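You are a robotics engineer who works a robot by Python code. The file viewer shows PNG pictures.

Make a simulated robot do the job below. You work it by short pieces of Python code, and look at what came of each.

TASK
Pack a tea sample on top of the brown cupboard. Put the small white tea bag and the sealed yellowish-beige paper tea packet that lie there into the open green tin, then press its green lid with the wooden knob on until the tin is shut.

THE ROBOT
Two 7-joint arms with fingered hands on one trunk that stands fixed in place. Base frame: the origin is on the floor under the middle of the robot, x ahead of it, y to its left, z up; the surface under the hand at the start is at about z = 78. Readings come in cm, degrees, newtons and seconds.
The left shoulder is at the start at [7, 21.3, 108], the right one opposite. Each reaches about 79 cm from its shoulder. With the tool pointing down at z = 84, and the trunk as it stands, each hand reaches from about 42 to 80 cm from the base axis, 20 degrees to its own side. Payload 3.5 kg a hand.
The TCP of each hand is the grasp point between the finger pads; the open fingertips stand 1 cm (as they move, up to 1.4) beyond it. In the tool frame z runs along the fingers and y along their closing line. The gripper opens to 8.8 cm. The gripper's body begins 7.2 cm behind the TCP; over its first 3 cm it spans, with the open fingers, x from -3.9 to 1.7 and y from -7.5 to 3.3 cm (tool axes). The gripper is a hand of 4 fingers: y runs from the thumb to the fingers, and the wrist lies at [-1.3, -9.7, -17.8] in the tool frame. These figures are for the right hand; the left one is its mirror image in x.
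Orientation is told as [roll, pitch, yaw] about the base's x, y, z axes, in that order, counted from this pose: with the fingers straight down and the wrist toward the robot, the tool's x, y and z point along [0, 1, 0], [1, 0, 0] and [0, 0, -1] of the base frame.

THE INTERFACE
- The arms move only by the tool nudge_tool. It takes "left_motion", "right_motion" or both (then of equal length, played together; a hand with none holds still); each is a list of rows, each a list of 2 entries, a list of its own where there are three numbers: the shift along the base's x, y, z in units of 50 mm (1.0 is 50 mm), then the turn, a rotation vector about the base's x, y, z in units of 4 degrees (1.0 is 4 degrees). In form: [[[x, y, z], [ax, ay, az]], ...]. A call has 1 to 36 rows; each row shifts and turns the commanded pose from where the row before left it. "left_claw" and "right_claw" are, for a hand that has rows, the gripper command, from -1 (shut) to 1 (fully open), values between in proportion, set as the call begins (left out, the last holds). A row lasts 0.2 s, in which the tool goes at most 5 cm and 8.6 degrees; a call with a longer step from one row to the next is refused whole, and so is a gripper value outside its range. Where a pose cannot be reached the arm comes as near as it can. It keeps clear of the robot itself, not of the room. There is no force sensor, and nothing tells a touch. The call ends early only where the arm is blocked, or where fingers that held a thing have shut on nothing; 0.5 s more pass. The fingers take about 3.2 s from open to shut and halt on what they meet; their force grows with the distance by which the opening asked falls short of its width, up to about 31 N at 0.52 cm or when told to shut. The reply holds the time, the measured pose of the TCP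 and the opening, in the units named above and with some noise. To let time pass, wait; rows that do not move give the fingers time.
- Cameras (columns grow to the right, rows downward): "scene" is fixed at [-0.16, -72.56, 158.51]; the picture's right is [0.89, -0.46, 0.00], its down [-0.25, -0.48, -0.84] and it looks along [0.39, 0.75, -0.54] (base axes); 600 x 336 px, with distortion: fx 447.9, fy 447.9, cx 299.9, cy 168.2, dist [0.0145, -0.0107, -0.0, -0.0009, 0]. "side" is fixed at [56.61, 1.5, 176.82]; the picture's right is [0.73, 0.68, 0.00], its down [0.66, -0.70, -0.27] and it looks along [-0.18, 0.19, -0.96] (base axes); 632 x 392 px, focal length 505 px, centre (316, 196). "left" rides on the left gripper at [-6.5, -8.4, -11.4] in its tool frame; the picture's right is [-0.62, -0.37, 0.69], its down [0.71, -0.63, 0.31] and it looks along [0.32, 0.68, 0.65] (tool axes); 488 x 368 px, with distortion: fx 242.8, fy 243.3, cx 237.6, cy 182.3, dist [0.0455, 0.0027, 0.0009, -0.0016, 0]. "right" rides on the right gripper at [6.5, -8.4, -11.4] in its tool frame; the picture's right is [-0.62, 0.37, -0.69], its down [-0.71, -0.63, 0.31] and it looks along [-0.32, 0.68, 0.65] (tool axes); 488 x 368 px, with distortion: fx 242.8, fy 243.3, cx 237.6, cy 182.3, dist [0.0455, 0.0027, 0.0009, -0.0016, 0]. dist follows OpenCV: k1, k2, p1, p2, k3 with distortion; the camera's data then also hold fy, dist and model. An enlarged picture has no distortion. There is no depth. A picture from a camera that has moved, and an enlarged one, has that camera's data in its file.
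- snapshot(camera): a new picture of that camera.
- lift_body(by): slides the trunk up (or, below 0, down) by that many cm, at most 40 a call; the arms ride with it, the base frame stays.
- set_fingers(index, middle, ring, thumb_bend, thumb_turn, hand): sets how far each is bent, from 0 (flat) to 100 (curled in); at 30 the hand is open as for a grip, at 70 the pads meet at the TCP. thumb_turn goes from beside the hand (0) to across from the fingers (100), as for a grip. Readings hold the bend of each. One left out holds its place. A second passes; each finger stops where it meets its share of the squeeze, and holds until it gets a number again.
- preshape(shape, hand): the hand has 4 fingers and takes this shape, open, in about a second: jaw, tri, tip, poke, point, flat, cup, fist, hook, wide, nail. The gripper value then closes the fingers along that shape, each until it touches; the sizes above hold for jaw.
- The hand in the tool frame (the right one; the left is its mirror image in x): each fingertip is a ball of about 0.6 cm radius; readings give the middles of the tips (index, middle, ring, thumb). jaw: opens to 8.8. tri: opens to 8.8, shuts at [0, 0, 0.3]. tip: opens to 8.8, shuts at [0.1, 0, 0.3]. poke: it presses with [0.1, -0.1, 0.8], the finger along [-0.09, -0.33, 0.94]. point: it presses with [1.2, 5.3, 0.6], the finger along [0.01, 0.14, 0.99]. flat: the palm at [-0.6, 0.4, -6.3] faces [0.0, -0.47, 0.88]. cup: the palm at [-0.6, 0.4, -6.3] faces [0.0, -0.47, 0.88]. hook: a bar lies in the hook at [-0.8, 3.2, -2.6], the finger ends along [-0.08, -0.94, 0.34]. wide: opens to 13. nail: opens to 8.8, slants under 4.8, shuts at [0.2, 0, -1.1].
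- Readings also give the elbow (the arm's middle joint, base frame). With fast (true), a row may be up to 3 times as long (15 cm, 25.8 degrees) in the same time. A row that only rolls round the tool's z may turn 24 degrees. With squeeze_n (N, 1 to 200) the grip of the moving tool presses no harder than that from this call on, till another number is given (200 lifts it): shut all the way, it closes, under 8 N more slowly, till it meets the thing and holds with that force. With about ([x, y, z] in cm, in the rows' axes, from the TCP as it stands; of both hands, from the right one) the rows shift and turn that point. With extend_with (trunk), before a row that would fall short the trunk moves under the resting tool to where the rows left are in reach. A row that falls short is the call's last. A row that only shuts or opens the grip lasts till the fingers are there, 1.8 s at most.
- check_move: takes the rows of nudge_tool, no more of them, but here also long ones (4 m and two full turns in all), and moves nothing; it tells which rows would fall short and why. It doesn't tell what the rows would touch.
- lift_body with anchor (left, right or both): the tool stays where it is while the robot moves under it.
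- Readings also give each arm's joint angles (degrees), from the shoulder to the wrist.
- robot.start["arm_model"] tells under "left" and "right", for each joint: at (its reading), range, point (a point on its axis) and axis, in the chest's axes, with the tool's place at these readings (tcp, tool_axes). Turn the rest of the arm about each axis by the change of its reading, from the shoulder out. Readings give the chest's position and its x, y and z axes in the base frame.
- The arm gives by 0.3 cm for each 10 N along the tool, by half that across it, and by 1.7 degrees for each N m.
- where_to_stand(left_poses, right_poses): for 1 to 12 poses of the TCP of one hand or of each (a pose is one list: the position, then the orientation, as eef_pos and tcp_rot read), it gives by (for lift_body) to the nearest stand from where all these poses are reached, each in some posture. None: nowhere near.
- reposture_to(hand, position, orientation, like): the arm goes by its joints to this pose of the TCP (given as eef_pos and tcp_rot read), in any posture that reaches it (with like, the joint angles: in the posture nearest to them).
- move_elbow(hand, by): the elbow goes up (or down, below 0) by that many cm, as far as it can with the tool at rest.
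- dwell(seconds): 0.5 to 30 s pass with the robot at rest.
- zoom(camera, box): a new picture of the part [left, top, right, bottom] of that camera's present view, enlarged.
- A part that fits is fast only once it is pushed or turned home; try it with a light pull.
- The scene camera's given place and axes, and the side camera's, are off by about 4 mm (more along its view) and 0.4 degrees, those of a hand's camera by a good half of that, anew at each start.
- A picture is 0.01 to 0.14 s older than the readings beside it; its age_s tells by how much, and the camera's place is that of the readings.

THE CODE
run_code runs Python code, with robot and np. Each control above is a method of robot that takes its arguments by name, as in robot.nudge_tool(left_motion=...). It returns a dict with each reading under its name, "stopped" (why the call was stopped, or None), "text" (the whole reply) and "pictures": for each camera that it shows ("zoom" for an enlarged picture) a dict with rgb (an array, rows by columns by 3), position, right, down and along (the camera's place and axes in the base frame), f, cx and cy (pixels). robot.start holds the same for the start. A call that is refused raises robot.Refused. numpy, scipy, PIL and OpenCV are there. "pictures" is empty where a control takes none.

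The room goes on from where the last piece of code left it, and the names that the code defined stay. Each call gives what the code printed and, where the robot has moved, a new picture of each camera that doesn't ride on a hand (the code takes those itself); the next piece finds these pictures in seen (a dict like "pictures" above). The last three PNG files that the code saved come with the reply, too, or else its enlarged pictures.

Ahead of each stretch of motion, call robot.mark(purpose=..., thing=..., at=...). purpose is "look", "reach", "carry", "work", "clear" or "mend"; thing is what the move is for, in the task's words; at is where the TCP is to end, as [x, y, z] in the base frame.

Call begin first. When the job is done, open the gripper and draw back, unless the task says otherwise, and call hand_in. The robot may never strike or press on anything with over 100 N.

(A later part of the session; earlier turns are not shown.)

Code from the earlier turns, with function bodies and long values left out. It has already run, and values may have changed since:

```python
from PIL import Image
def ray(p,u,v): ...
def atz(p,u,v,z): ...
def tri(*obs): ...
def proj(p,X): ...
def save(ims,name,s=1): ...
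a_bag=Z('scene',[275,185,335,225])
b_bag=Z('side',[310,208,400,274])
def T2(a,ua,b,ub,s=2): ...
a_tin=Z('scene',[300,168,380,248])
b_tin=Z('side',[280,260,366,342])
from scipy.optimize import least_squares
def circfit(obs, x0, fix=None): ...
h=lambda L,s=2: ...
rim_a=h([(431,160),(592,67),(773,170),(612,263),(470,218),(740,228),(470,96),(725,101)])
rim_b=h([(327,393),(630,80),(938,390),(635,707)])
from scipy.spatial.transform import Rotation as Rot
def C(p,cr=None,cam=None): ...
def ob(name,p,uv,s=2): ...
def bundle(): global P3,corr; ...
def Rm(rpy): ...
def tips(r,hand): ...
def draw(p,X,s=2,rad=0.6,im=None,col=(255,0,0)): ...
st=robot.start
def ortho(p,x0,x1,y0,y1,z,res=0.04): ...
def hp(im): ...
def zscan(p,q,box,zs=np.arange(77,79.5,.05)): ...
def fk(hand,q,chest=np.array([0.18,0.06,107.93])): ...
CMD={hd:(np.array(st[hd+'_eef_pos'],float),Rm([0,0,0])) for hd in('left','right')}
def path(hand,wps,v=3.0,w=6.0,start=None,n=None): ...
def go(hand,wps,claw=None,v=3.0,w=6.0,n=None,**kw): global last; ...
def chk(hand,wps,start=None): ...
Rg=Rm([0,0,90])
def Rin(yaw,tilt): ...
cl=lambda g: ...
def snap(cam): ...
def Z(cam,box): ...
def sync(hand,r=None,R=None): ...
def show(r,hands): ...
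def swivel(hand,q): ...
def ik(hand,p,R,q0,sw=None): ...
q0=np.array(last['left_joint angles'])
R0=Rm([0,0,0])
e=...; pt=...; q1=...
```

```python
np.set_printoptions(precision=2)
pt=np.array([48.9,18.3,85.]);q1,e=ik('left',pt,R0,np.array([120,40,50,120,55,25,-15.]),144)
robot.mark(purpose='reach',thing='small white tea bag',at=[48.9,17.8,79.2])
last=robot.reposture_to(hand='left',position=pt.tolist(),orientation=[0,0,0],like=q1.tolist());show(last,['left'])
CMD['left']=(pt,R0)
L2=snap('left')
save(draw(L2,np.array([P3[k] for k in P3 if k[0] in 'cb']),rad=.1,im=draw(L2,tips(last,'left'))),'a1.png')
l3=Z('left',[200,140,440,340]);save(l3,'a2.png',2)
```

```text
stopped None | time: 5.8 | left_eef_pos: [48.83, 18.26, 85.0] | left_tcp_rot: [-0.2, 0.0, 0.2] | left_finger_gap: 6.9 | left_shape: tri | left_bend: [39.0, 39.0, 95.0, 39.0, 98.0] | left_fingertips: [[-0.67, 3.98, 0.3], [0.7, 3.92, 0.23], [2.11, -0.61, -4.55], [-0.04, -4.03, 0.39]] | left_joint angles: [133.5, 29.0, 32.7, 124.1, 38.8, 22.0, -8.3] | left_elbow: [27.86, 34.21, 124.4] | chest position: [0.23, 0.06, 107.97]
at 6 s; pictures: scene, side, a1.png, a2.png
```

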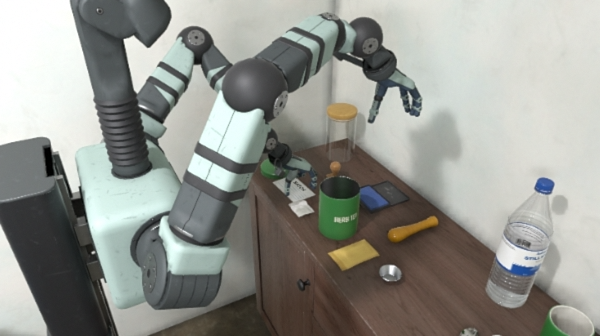

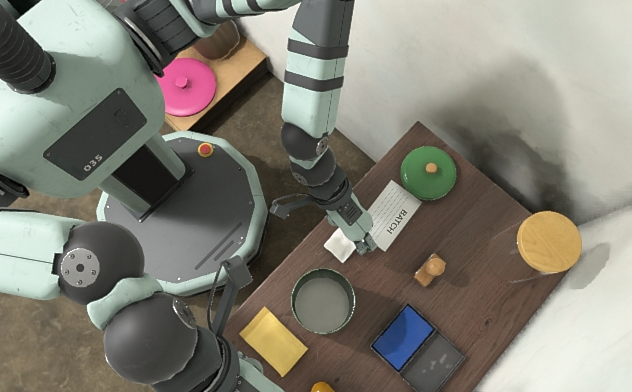

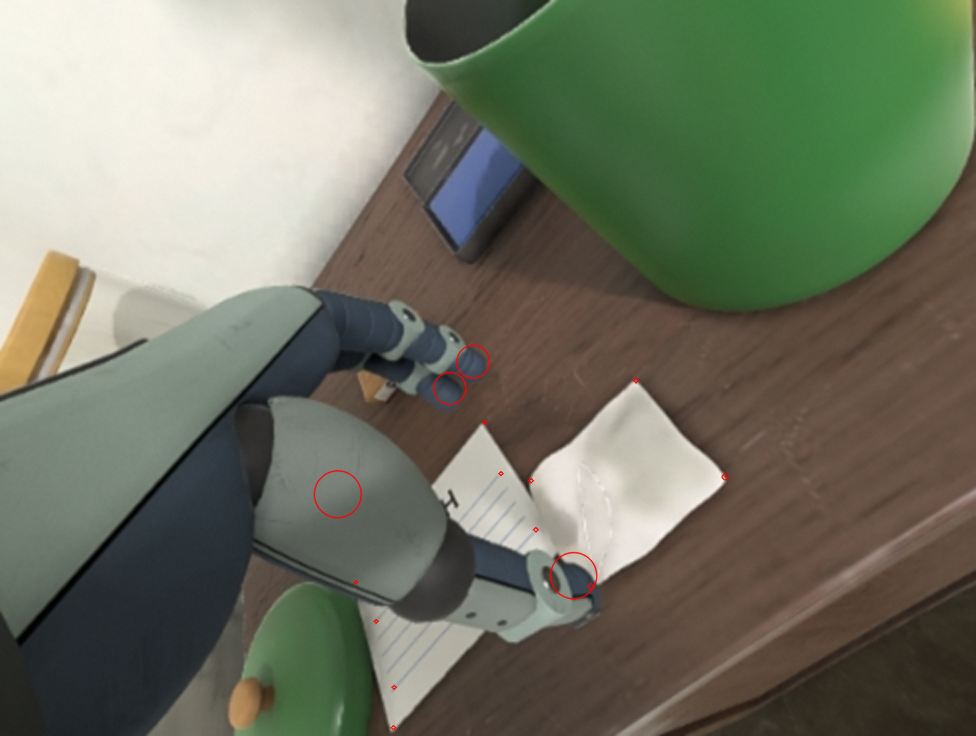

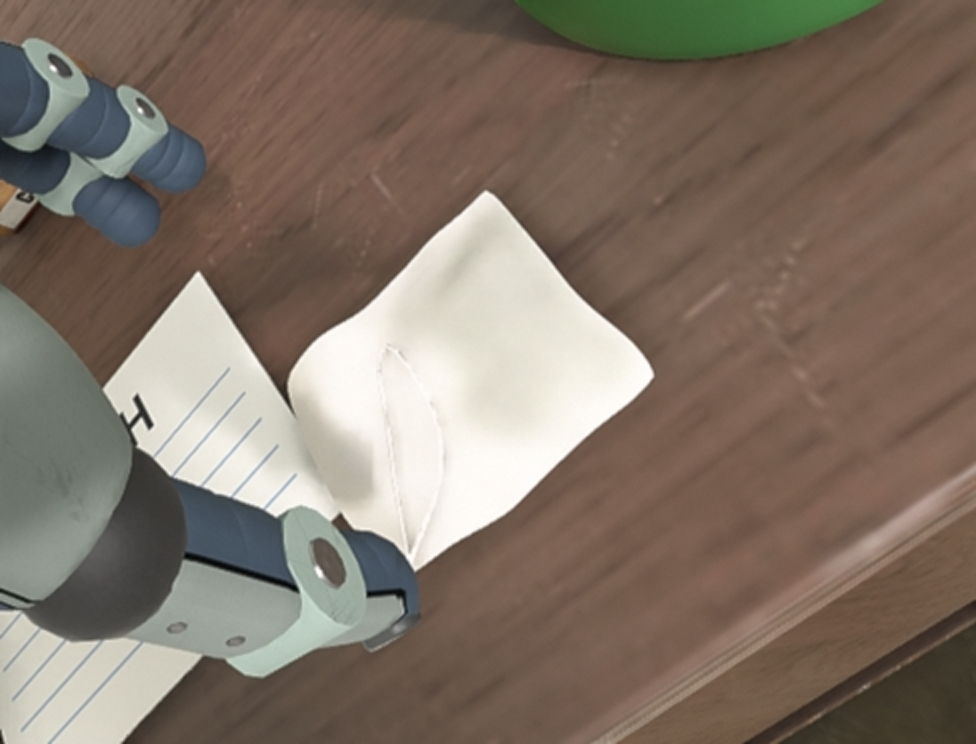

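```python
for n,uv in {'c1':(199,270),'c4':(230,367),'c5':(297,474),'b2':(654,375),'b3':(487,190)}.items(): ob(n,l3,uv)
ob('c2',L2,(392,733));ob('knob',L2,(247,702))
bundle()
z=Z('scene',[275,170,335,222]);save(draw(z,tips(last,'left')),'a1.png')
for zz in (78.3,78.5,78.7):
    save([ortho(p,45,53,13.5,22.5,zz,.025) for p in (b_bag,a_bag,l3)],'o%d.png'%(zz*10))
im=np.concatenate([np.array(Image.open('o%d.png'%(zz*10))) for zz in (78.3,78.5,78.7)]);save(im,'a2.png');save(draw(z,tips(last,'left')),'a1.png')
```

```text
{'scene': array([ 0.23,  0.08, -0.21, -0.17,  0.35,  0.11]), 'side': array([ 0.06,  0.22,  0.01, -0.1 , -0.07,  0.03]), 'left': array([ 0.12, -0.09,  0.25, -0.01,  0.14,  0.16]), 'right': array([ 0.05, -0.03,  0.3 ,  0.02,  0.11,  0.04])} 10.401502346434057
c1 [55.89 21.97 78.34] [0.12 0.12 0.15]
c2 [47.2  33.99 78.34] [0.12 0.13 0.15]
c3 [54.77 34.64 78.34] [0.12 0.13 0.15]
c4 [52.91 22.49 78.34] [0.11 0.12 0.15]
c5 [49.58 22.21 78.34] [0.11 0.12 0.15]
c6 [48.6  33.34 78.34] [0.12 0.13 0.15]
c7 [51.93 33.62 78.34] [0.12 0.13 0.15]
b1 [46.34 21.11 78.52] [0.11 0.12 0.16]
b2 [46.35 14.63 78.56] [0.11 0.11 0.15]
b3 [51.37 14.67 78.47] [0.11 0.11 0.15]
b4 [51.39 21.18 78.45] [0.11 0.12 0.21]
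p1 [46.05 -1.62 78.39] [0.12 0.11 0.16]
p2 [46.05 -8.54 78.38] [0.12 0.11 0.16]
p3 [57.37 -8.51 78.36] [0.12 0.11 0.16]
p4 [57.36 -1.61 78.38] [0.12 0.11 0.15]
knob [51.74 39.96 82.03] [0.12 0.13 0.15]
at 6 s; pictures: o787.png, a2.png, a1.png
```

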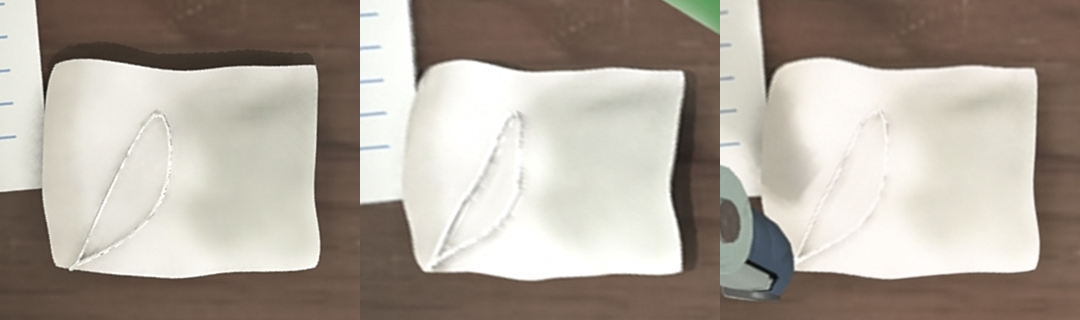

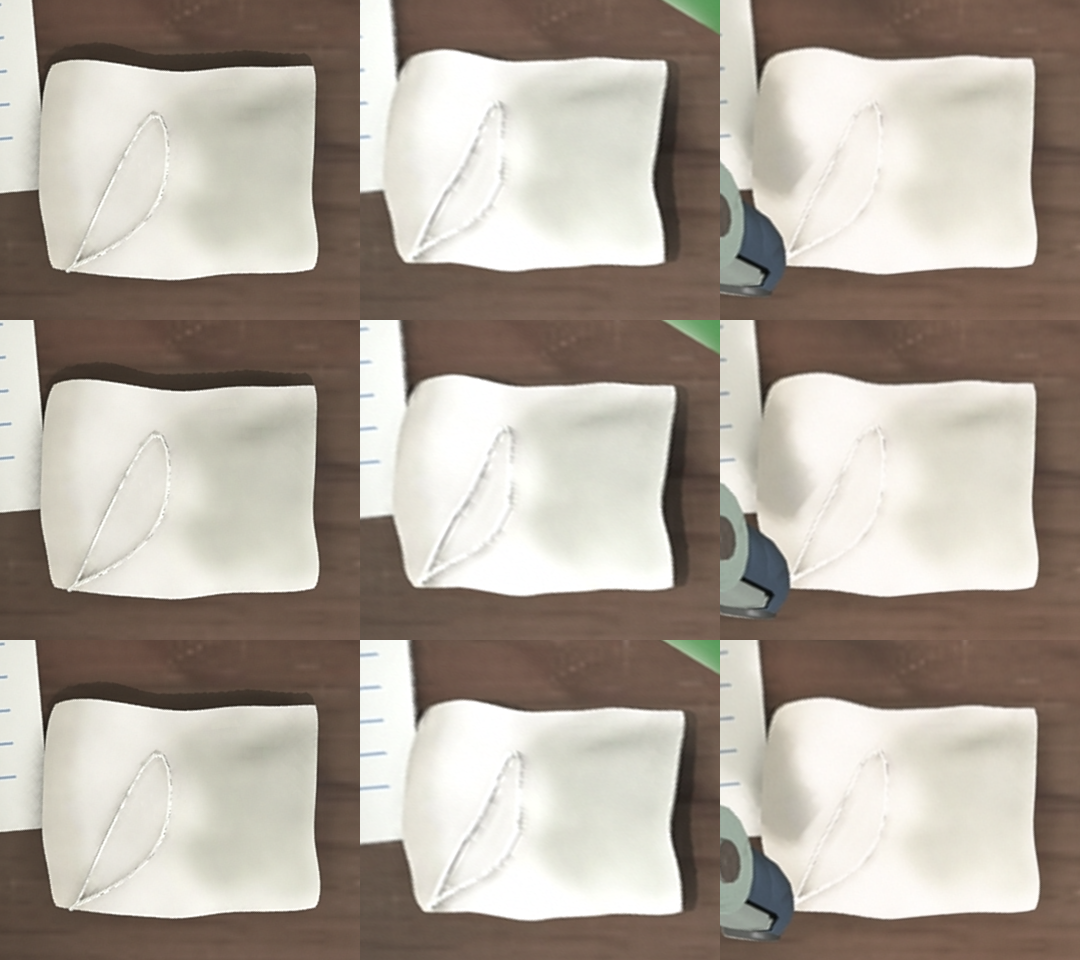

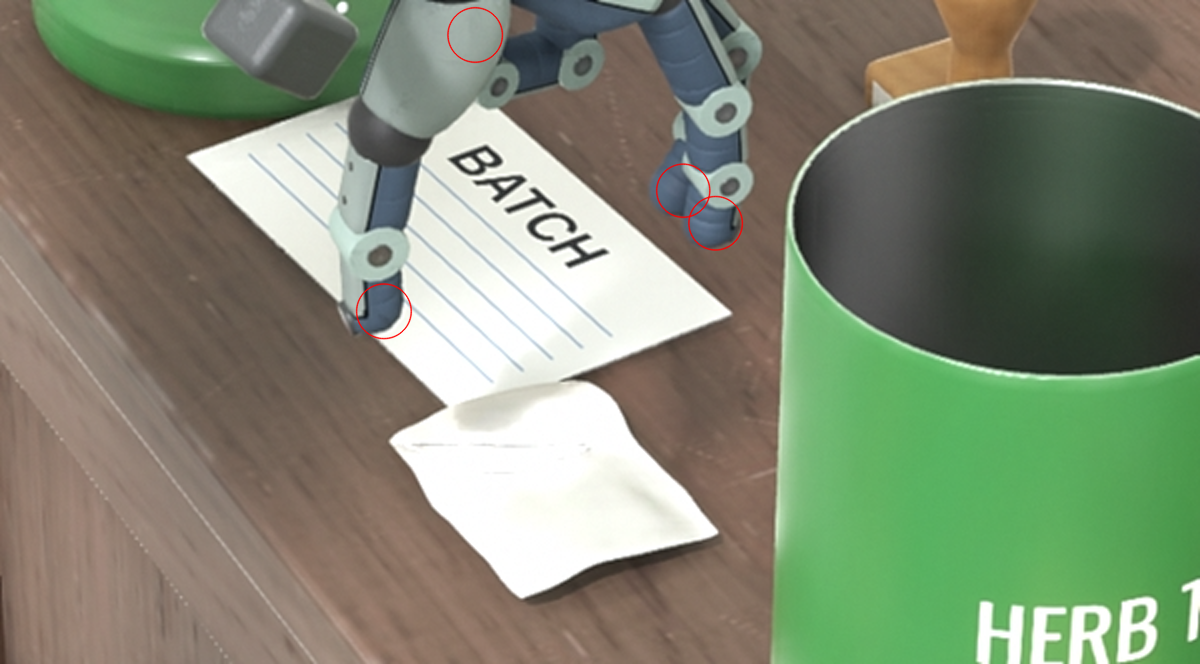

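```python
r=go('left',[([48.8,17.8,81],None),([48.8,17.8,79.2],None)],claw=cl(6.1),v=1.5)
z=Z('scene',[280,188,325,222]);save(draw(z,tips(last,'left')),'a1.png')
l4=Z('left',[180,150,350,340]);save(draw(l4,tips(last,'left')),'a2.png')
```

```text
stopped None | time: 7.5 | left_eef_pos: [48.81, 17.82, 79.07] | left_tcp_rot: [-0.2, 0.0, 0.1] | left_finger_gap: 6.13 | left_shape: tri | left_bend: [43.0, 42.0, 95.0, 42.0, 99.0] | left_fingertips: [[-0.71, 3.55, 0.26], [0.69, 3.51, 0.29], [2.11, -0.61, -4.55], [-0.06, -3.65, 0.3]] | left_joint angles: [123.3, 26.2, 30.7, 121.2, 34.1, 30.2, -9.1] | left_elbow: [31.07, 32.83, 120.82] | left joints allow a turn about the tool's z of: [210.0, -200.0] | chest position: [0.33, 0.11, 108.0]
at 8 s; pictures: scene, side, a1.png, a2.png
```

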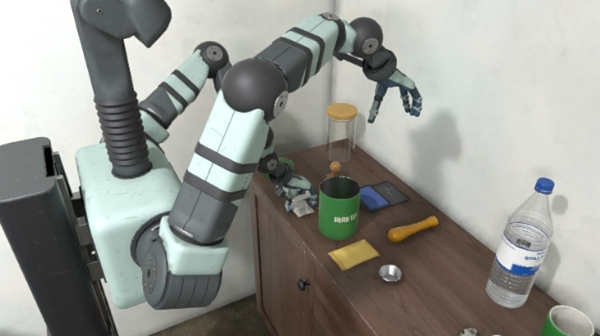

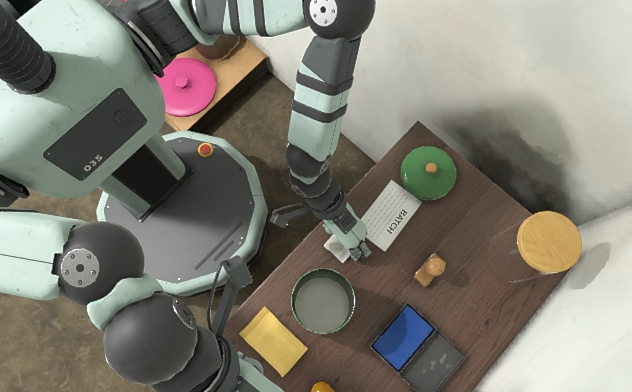

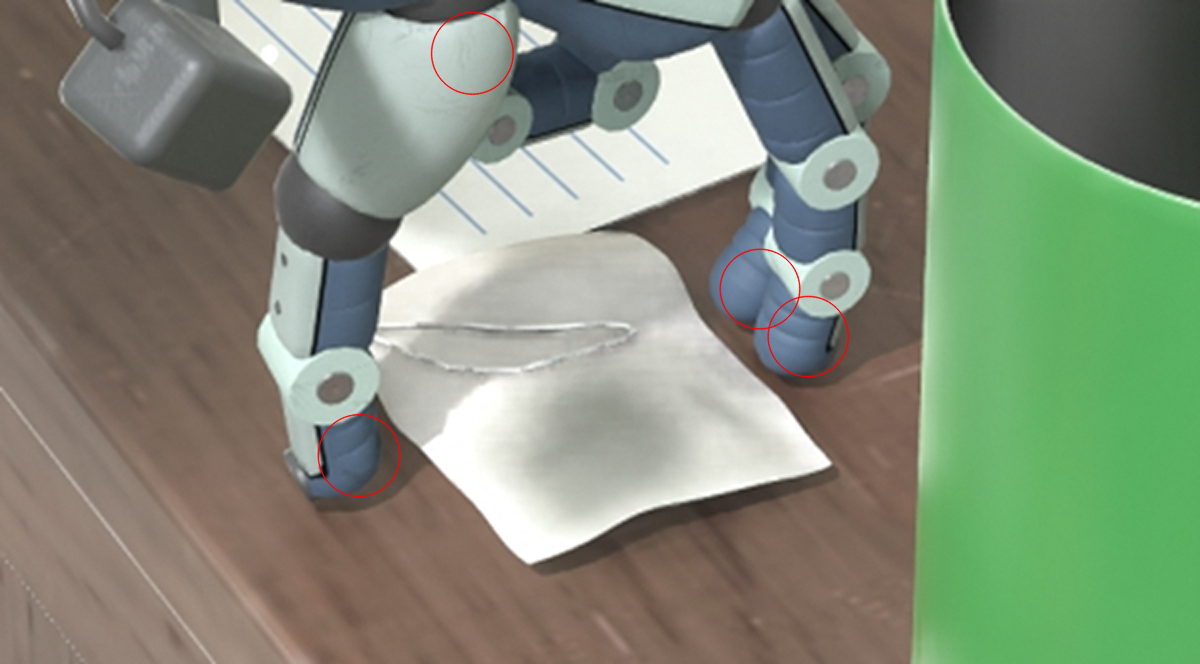

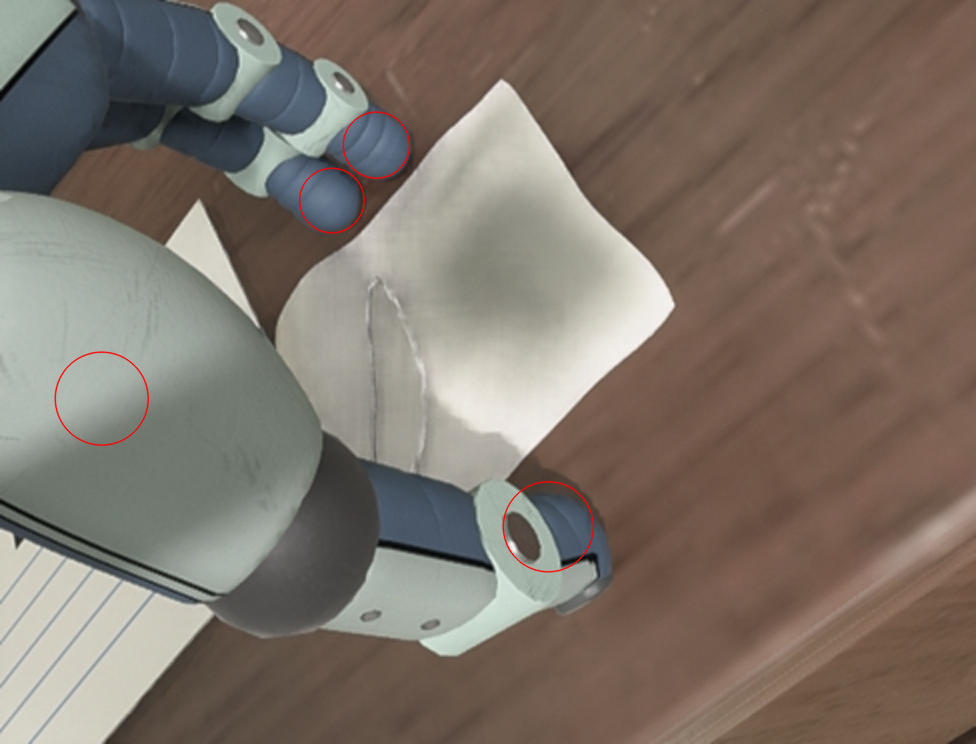

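```python
def grip(hand,claw,dz=0,n=1,**kw):
    global last
    rows=[[[0,0,dz/5],[0,0,0]]]+[[[0,0,0],[0,0,0]]]*(n-1)
    last=robot.nudge_tool(**{hand+'_motion':rows,hand+'_claw':claw},**kw)
    CMD[hand]=(CMD[hand][0]+[0,0,dz],CMD[hand][1]);show(last,[hand]);return last
r=grip('left',-1,dz=-0.1,n=5,squeeze_n=4)
z=Z('scene',[280,188,325,222]);save(draw(z,tips(last,'left')),'a1.png')
l4=Z('left',[180,150,350,340]);save(draw(l4,tips(last,'left')),'a2.png')
```

```text
stopped None | time: 9.0 | left_eef_pos: [48.76, 17.69, 79.14] | left_tcp_rot: [-0.2, 0.0, 0.1] | left_finger_gap: 2.69 | left_shape: tri | left_bend: [59.0, 60.0, 95.0, 56.0, 100.0] | left_fingertips: [[-0.6, 1.73, 0.48], [0.83, 1.69, 0.22], [2.11, -0.61, -4.55], [0.05, -2.29, 0.3]] | left_joint angles: [123.2, 26.1, 30.8, 121.0, 34.0, 30.2, -9.1] | left_elbow: [31.55, 32.92, 120.85] | left joints allow a turn about the tool's z of: [210.0, -200.0] | chest position: [0.32, 0.1, 108.0]
at 10 s; pictures: scene, side, a1.png, a2.png
```

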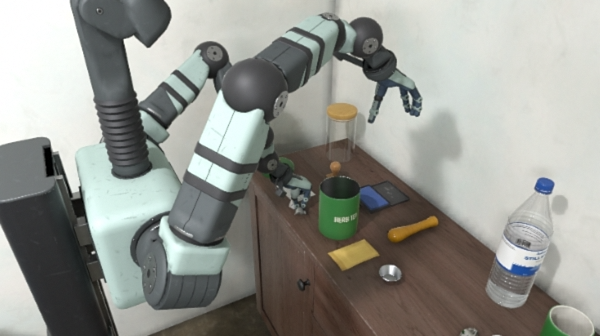

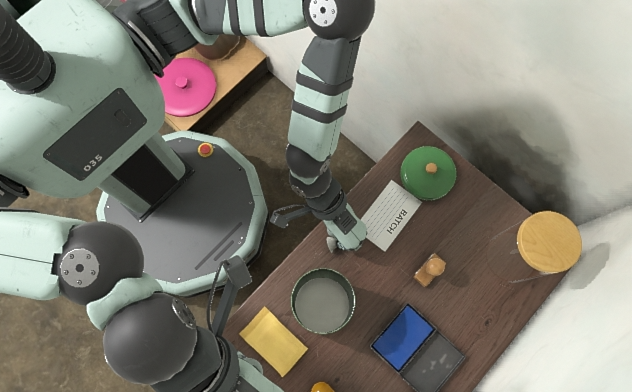

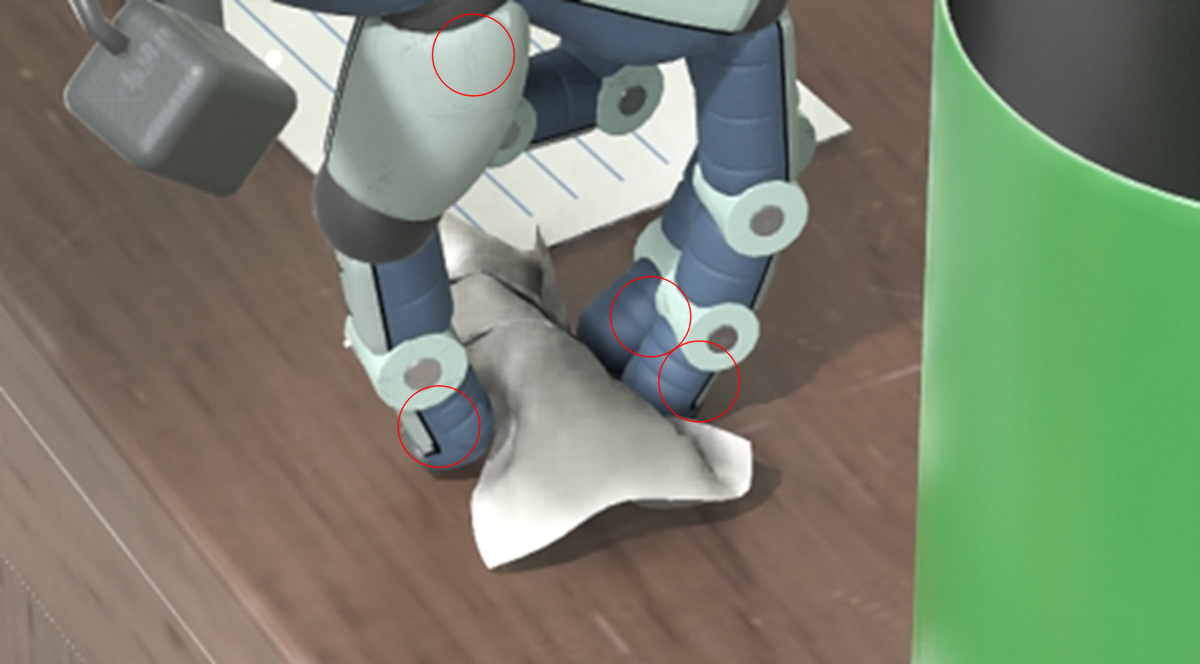

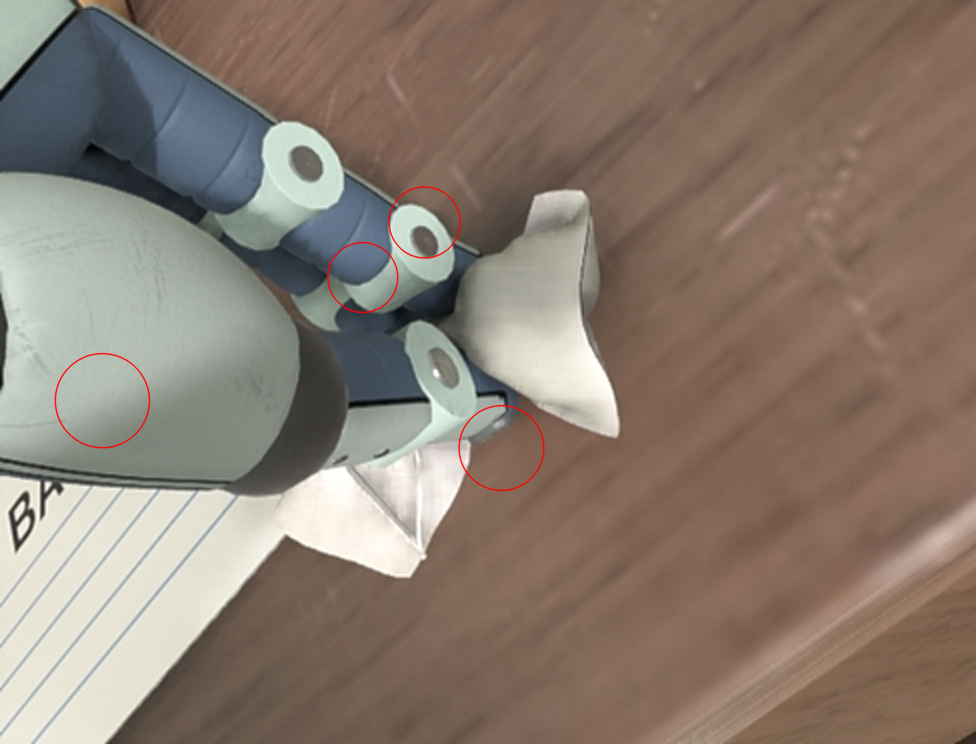

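```python
r=robot.snapshot(camera='left');print(r['text'])
z=Z('scene',[280,188,325,222]);save(z,'a1.png',2)
l4=Z('left',[180,150,350,340]);save(l4,'a2.png',2)
```

```text
taken
at 10 s; pictures: a1.png, a2.png
```

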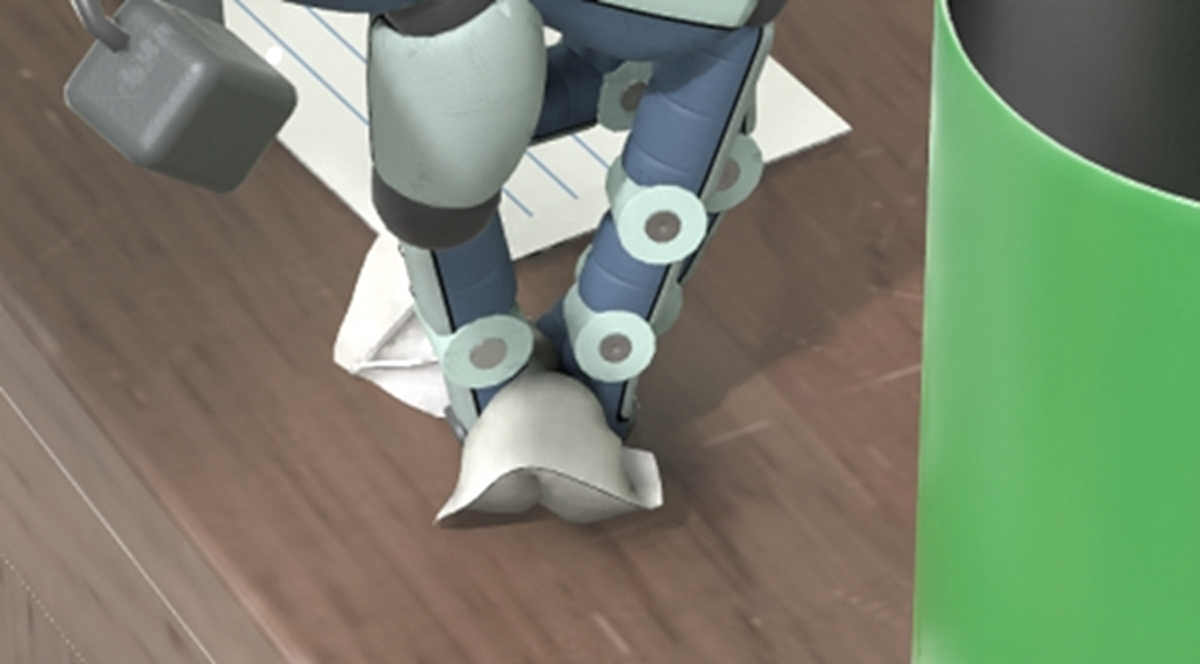

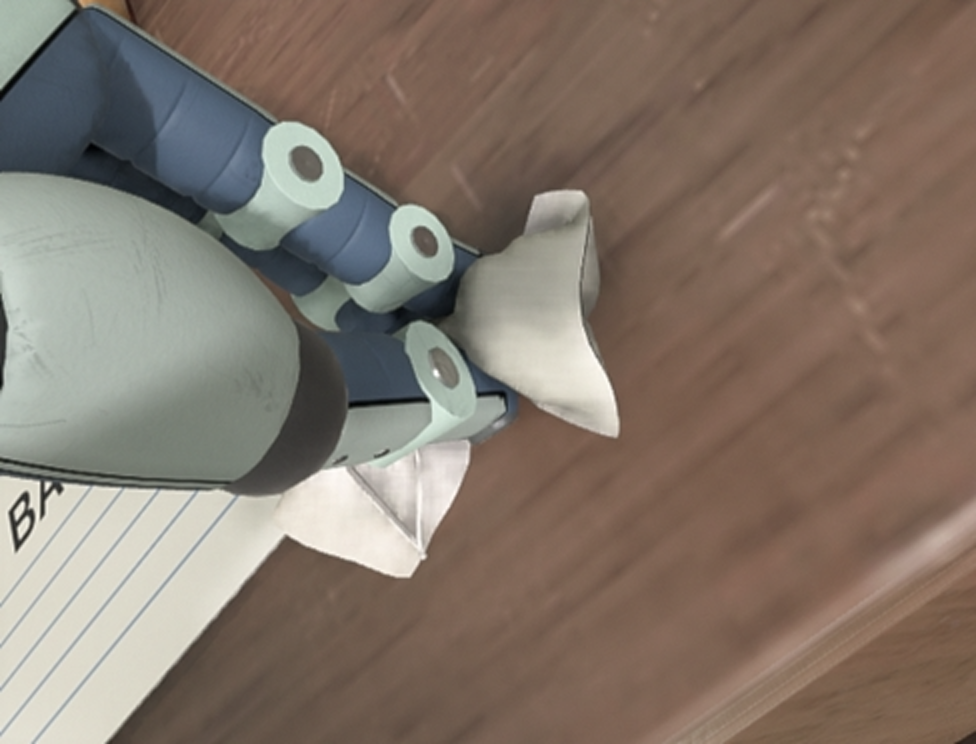

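```python
TIN=circfit([(C(a_tin),rim_a),(C(b_tin),rim_b)],[55,6,91,5])[0];print('tin',TIN)
def chk2(hand,wps,**kw):
    rows,_=path(hand,wps,**kw);t=robot.check_move(**{hand+'_motion':rows})['text'];print(len(rows),t);return t.startswith('every row')
W=[([48.8,17.8,84],None),([49.5,16.5,93.5],None),([52,10.5,96.3],None),([53.95,5.7,95],None)]
if chk2('left',W,v=2.6):
    robot.mark(purpose='carry',thing='small white tea bag',at=[53.95,5.7,88.5])
    r=go('left',W,v=2.6)
    z=Z('scene',[295,125,385,215]);save(draw(z,tips(last,'left')),'a1.png')
    L5=snap('left')
    ring=lambda c,n=24:np.array([[c[0]+c[3]*np.cos(a),c[1]+c[3]*np.sin(a),c[2]] for a in np.arange(n)*2*np.pi/n])
    save(draw(L5,ring(TIN),rad=.07),'a2.png')
```

```text
tin [53.89  6.02 91.59  5.31]
14 every row is in reach
left fingertips at the last pose, as now bent (base frame): [[53.9, 4.9, 94.7], [54.2, 6.4, 94.5], [53.3, 7.8, 99.6], [52.8, 5.8, 94.6]]
stopped None | time: 14.0 | left_eef_pos: [53.94, 5.7, 94.88] | left_tcp_rot: [-0.2, 0.0, 0.1] | left_finger_gap: 0.0 | left_shape: tri | left_bend: [71.0, 71.0, 100.0, 70.0, 100.0] | left_fingertips: [[-0.76, -0.07, 0.28], [0.75, 0.2, 0.43], [2.13, -0.44, -5.23], [0.1, -1.08, 0.39]] | left_joint angles: [138.6, 7.9, 46.5, 103.8, 46.8, -2.0, 2.4] | left_elbow: [27.99, 23.64, 128.75] | left joints allow a turn about the tool's z of: [170.0, -50.0] | chest position: [0.42, 0.14, 107.99]
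at 15 s; pictures: scene, side, a1.png, a2.png
```

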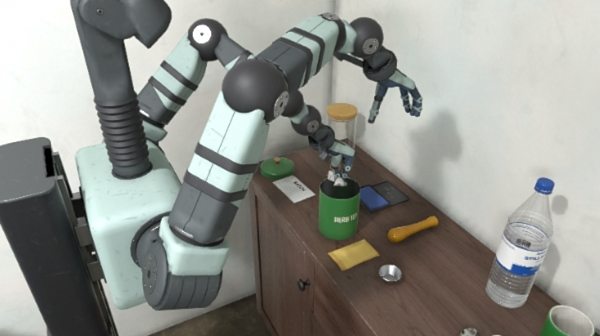

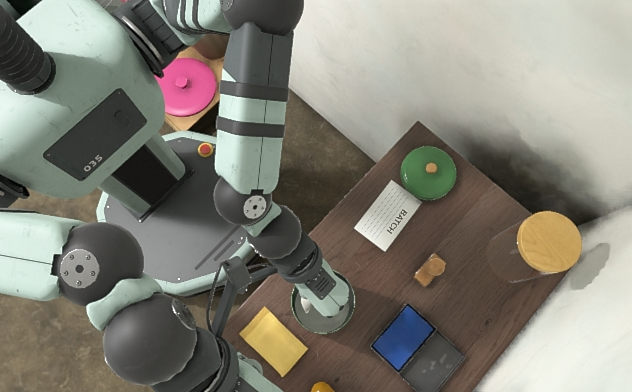

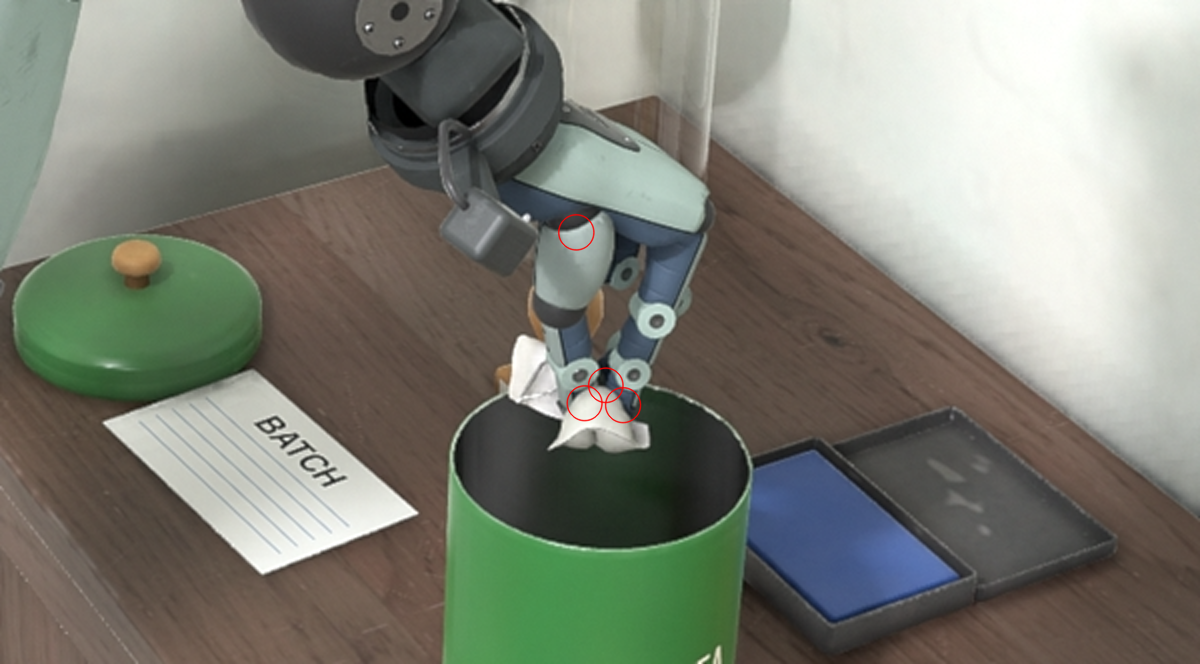

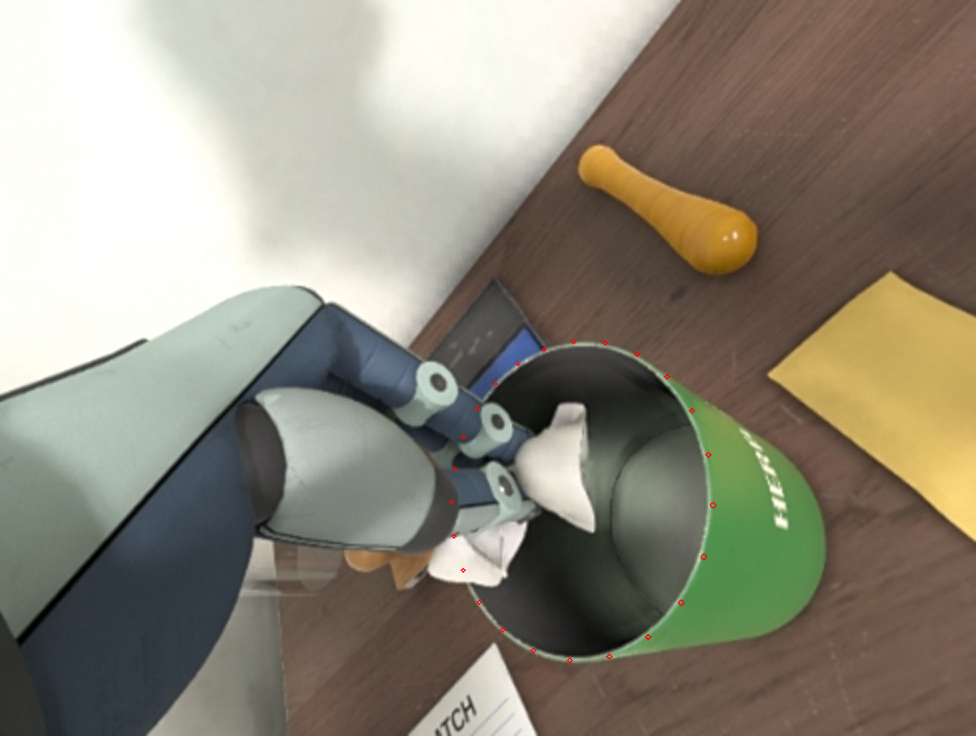

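```python
l5=Z('left',[205,155,385,345])
r=go('left',[([54.05,5.6,88],None)],v=1.8)
robot.mark(purpose='clear',thing='small white tea bag',at=[54.05,5.6,88])
r=grip('left',cl(5.0))
save(snap('left'),'a1.png',2)
z=Z('scene',[295,145,385,245]);save(z,'a2.png',2)
```

```text
stopped None | time: 16.8 | left_eef_pos: [54.04, 5.75, 88.12] | left_tcp_rot: [-0.2, 0.0, 0.1] | left_finger_gap: 0.0 | left_shape: tri | left_bend: [71.0, 71.0, 100.0, 70.0, 100.0] | left_fingertips: [[-0.76, -0.07, 0.28], [0.75, 0.2, 0.43], [2.13, -0.44, -5.23], [0.1, -1.08, 0.39]] | left_joint angles: [130.4, 5.6, 42.9, 104.7, 43.5, 7.5, 4.7] | left_elbow: [30.96, 22.19, 125.56] | left joints allow a turn about the tool's z of: [180.0, -60.0] | chest position: [0.44, 0.14, 107.99]
stopped None | time: 18.6 | left_eef_pos: [54.0, 5.76, 88.12] | left_tcp_rot: [-0.2, 0.4, 0.1] | left_finger_gap: 4.88 | left_shape: tri | left_bend: [47.0, 48.0, 95.0, 49.0, 100.0] | left_fingertips: [[-0.84, 3.1, 0.37], [0.81, 3.02, 0.29], [2.03, -0.58, -4.69], [0.05, -2.95, 0.26]] | left_joint angles: [130.3, 5.6, 42.9, 104.6, 43.5, 7.2, 4.6] | left_elbow: [30.96, 22.19, 125.56] | left joints allow a turn about the tool's z of: [180.0, -60.0] | chest position: [0.43, 0.14, 107.99]
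at 19 s; pictures: scene, side, a1.png, a2.png
```

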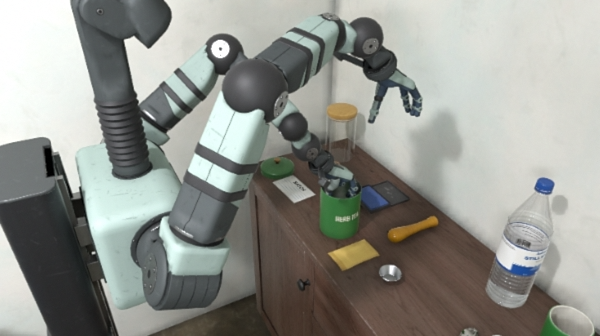

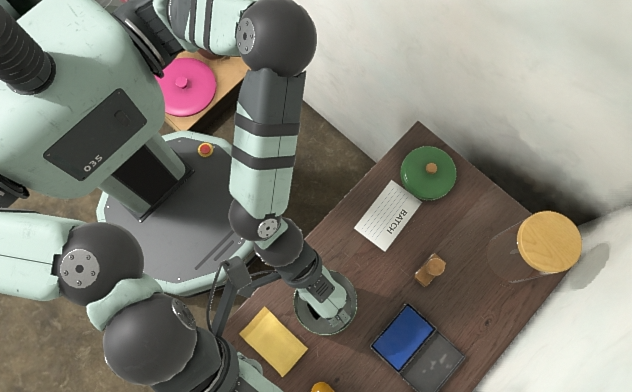

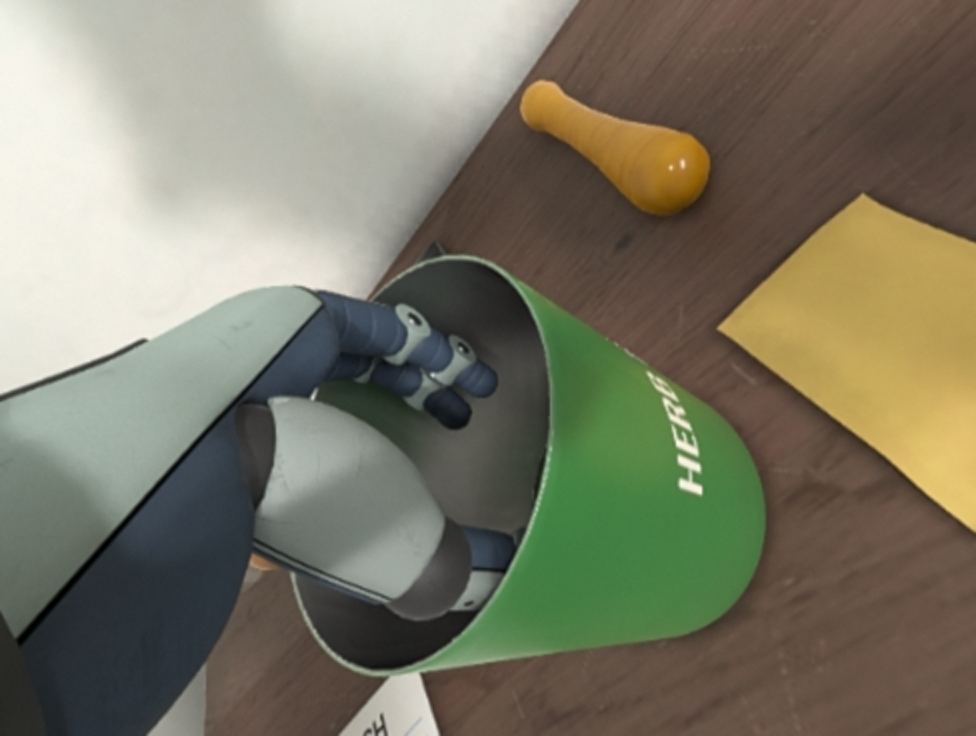

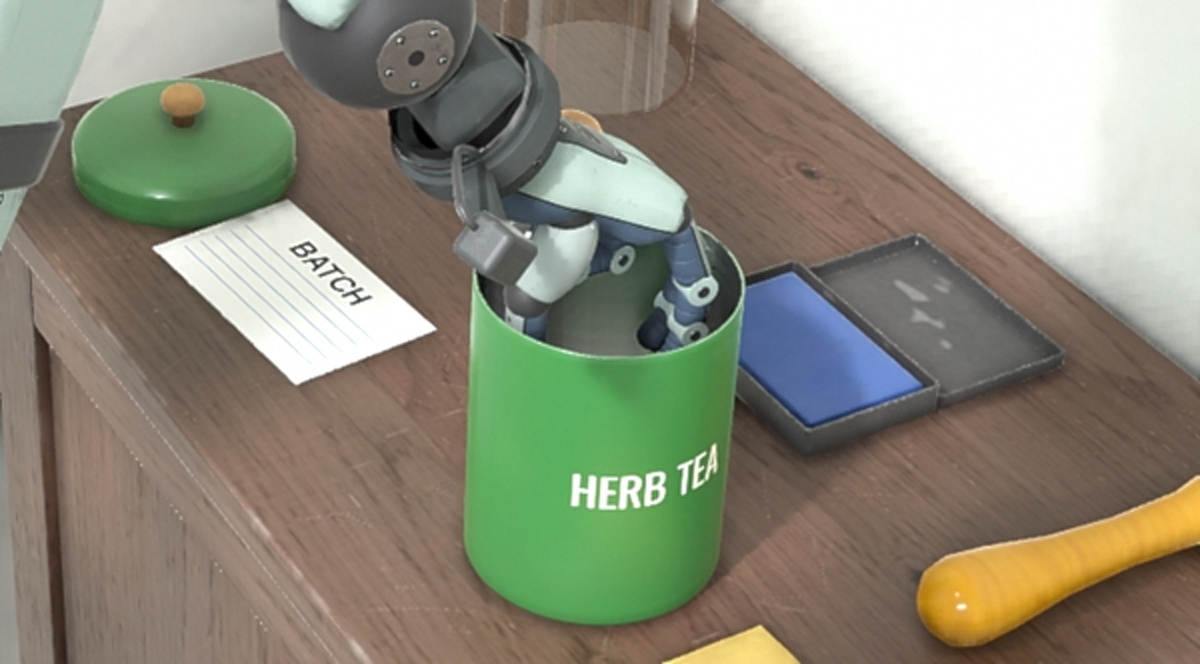

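```python
z=Z('side',[280,260,366,342]);save(draw(z,ring(TIN),rad=.05),'a1.png')
np.set_printoptions(precision=1)
qr=np.array(last['right_joint angles']);print(qr,swivel('right',qr))
for p,R in (([48,-5,79.2],Rg),([48,-6,95],Rg),([54,7.5,95],Rin(90,68)),([53,7.5,95],Rin(120,68)),([53,7.5,104],Rin(120,68)),([55,7.5,95],Rin(60,68))):
    q=qr;print(p)
    for sw in range(180,19,-30):
        q,e=ik('right',np.array(p),R,q,sw);print(sw,q,round(e,2),fk('right',q)[2][3],fk('right',q)[2][5],round(swivel('right',q)))
WL=[([53.9,5.4,91],None),([53.8,6,96],None),([52.5,22,96],None),([51.8,38.5,90],None),([51.75,39.95,86],None)]
chk2('left',WL,v=3)
WR=[([49.5,-6.5,96],Rg),([48,-5.1,85],None)]
chk2('right',WR,v=3,w=6.5)
np.set_printoptions(precision=2)
```

```text
[155.2  -1.8  36.6  69.5  45.5 -43.8 -14.4] 171.3747547581926
[48, -5, 79.2]
180 [119.   -8.9  -7.6  90.1 -50.7 -16.8 -64.6] 0.0 [ 33.8 -17.1 119.6] [ 49.3 -14.7  97. ] 180
150 [117.3  13.2  22.9  94.2 -11.9 -25.5 -85.4] 0.0 [ 33.9 -27.  118.9] [ 49.3 -14.7  97. ] 150
120 [ 100.9   30.    60.2   93.    29.9  -23.  -107.8] 0.0 [ 33.5 -33.9 111.6] [ 49.3 -14.7  97. ] 120
90 [  75.6   31.8  103.1   87.1   65.    -9.8 -126.4] 0.0 [ 32.8 -34.5 101.9] [ 49.3 -14.7  97. ] 90
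60 [  60.9   25.   130.5   82.1   84.     4.9 -135.2] 0.11 [ 32.  -31.8  96.1] [ 49.2 -14.7  96.9] 68
30 [  59.2   25.1  132.6   83.3   84.     6.2 -135.4] 0.48 [ 31.6 -31.9  95.5] [ 48.8 -14.9  96.7] 66
[48, -6, 95]
180 [140.3  -6.1  -7.5  92.6 -58.5 -31.8 -52. ] 0.0 [ 27.9 -18.5 128.7] [ 49.3 -15.7 112.8] 180
150 [139.1  16.9  24.1  97.8 -11.7 -41.2 -74.4] 0.0 [ 27.6 -28.8 127.8] [ 49.3 -15.7 112.8] 150
120 [120.4  32.9  64.8  95.6  39.2 -37.5 -99.1] 0.0 [ 30.1 -35.2 120.1] [ 49.3 -15.7 112.8] 120
90 [  94.    31.8  109.    88.    78.6  -21.8 -116.6] 0.0 [ 33.3 -34.5 110.7] [ 49.3 -15.7 112.8] 90
60 [  88.8   30.7  117.7   87.7   84.   -17.1 -118.1] 0.3 [ 33.6 -34.2 108.7] [ 49.  -15.9 112.6] 83
30 [  87.2   31.3  119.7   89.    84.   -15.9 -117.8] 0.66 [ 33.5 -34.5 108.1] [ 48.7 -16.2 112.4] 81
[54, 7.5, 95]
180 [129.3 -15.   -1.2 102.8 -53.7  35.4  36.7] 0.0 [ 30.8 -13.8 123.8] [ 44.3  -9.5 100.5] 180
150 [123.9   7.8  22.2 104.9 -33.8  25.9  19.8] 0.0 [ 32.8 -24.2 122.1] [ 44.3  -9.5 100.5] 150
120 [108.5  27.   50.9 106.2 -11.3  20.9   2.2] 0.0 [ 33.4 -32.7 114.9] [ 44.3  -9.5 100.5] 120
90 [ 81.8  35.5  89.1 106.2  12.   21.  -15.8] 0.0 [ 32.3 -36.1 104.2] [ 44.3  -9.5 100.5] 90
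60 [ 54.6  28.2 127.7 104.9  34.5  26.1 -33.4] 0.0 [ 30.  -33.2  93.7] [ 44.3  -9.5 100.5] 60
30 [ 43.   17.6 147.  103.7  47.   31.8 -44.4] 0.07 [ 28.2 -28.7  88.7] [ 44.3  -9.4 100.4] 41
[53, 7.5, 95]
180 [112.3 -12.4 -15.9  67.9 -81.1  10.6  37. ] 0.0 [ 34.8 -15.7 116.4] [ 53.1 -12.  100.5] 180
150 [113.3   5.5  15.2  76.5 -56.8 -11.6  20.6] 0.0 [ 35.1 -23.4 117. ] [ 53.1 -12.  100.5] 150
120 [103.5  23.3  50.1  82.9 -20.8 -24.3  -3.2] 0.0 [ 34.5 -31.  112.7] [ 53.1 -12.  100.5] 120
90 [ 81.7  29.8  93.6  82.8  21.3 -24.2 -30.1] 0.0 [ 33.7 -33.5 104.2] [ 53.1 -12.  100.5] 90
60 [ 62.2  20.1 134.4  76.4  57.2 -11.4 -53.8] 0.0 [ 33.  -29.5  96.5] [ 53.1 -12.  100.5] 60
30 [ 57.8  14.5 147.   73.7  66.9  -3.9 -60.5] 0.08 [ 32.7 -27.2  94.5] [ 53.  -12.  100.5] 49
[53, 7.5, 104]
180 [124.4 -11.3 -13.3  70.4 -81.3   5.5  45. ] 0.0 [ 32.5 -16.2 122.1] [ 53.1 -12.  109.5] 180
150 [124.8   7.3  17.6  79.2 -54.7 -16.   28.6] 0.0 [ 32.6 -24.2 122.5] [ 53.1 -12.  109.5] 150
120 [113.9  25.1  53.3  85.1 -16.1 -27.3   4.4] 0.0 [ 32.9 -31.7 117.6] [ 53.1 -12.  109.5] 120
90 [ 90.9  30.1  97.6  84.1  27.5 -25.5 -22.3] 0.0 [ 33.9 -33.6 108.8] [ 53.1 -12.  109.5] 90
60 [ 72.2  19.  137.7  76.9  63.2 -11.  -44.7] 0.0 [ 34.7 -29.1 101.2] [ 53.1 -12.  109.5] 60
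30 [ 68.9  14.8 147.   74.9  70.4  -5.1 -49.3] 0.08 [ 34.8 -27.3  99.8] [ 53.  -12.  109.4] 52
[55, 7.5, 95]
180 [138.3 -21.4  28.4 112.6  22.6  49.3  93.8] 0.0 [ 26.8  -9.3 126.4] [ 38.1  -2.4 100.5] 180
150 [124.9  -0.4  45.  112.2  30.6  54.3  69.6] 0.0 [ 32.3 -19.1 123.2] [ 38.1  -2.3 100.5] 150
120 [106.5  15.9  65.7 112.1  33.   60.2  41.8] 0.0 [ 35.2 -26.8 115. ] [ 38.1  -2.3 100.5] 120
90 [ 82.2  24.5  89.8 112.5  25.   65.7   6.6] 0.0 [ 34.7 -30.9 104.1] [ 38.1  -2.3 100.5] 90
60 [ 56.   22.2 111.8 113.1   1.7  68.3 -39.8] 0.0 [ 31. -30.  93.] [ 38.1  -2.4 100.5] 60
30 [ 35.3   8.4 128.3 112.6 -23.   66.2 -87.3] 0.0 [ 25.4 -23.4  84.9] [ 38.1  -2.4 100.5] 30
19 every row is in reach
left fingertips at the last pose, as now bent (base frame): [[54.8, 39.2, 85.6], [54.7, 40.8, 85.7], [51.1, 42.1, 90.7], [48.7, 40.0, 85.7]]
21 every row is in reach
right fingertips at the last pose, as now bent (base frame): [[47.4, -0.3, 84.8], [48.8, -0.2, 84.7], [50.2, -0.2, 85.0], [47.9, -10.2, 84.9]]
at 19 s; pictures: scene, side, a1.png
```

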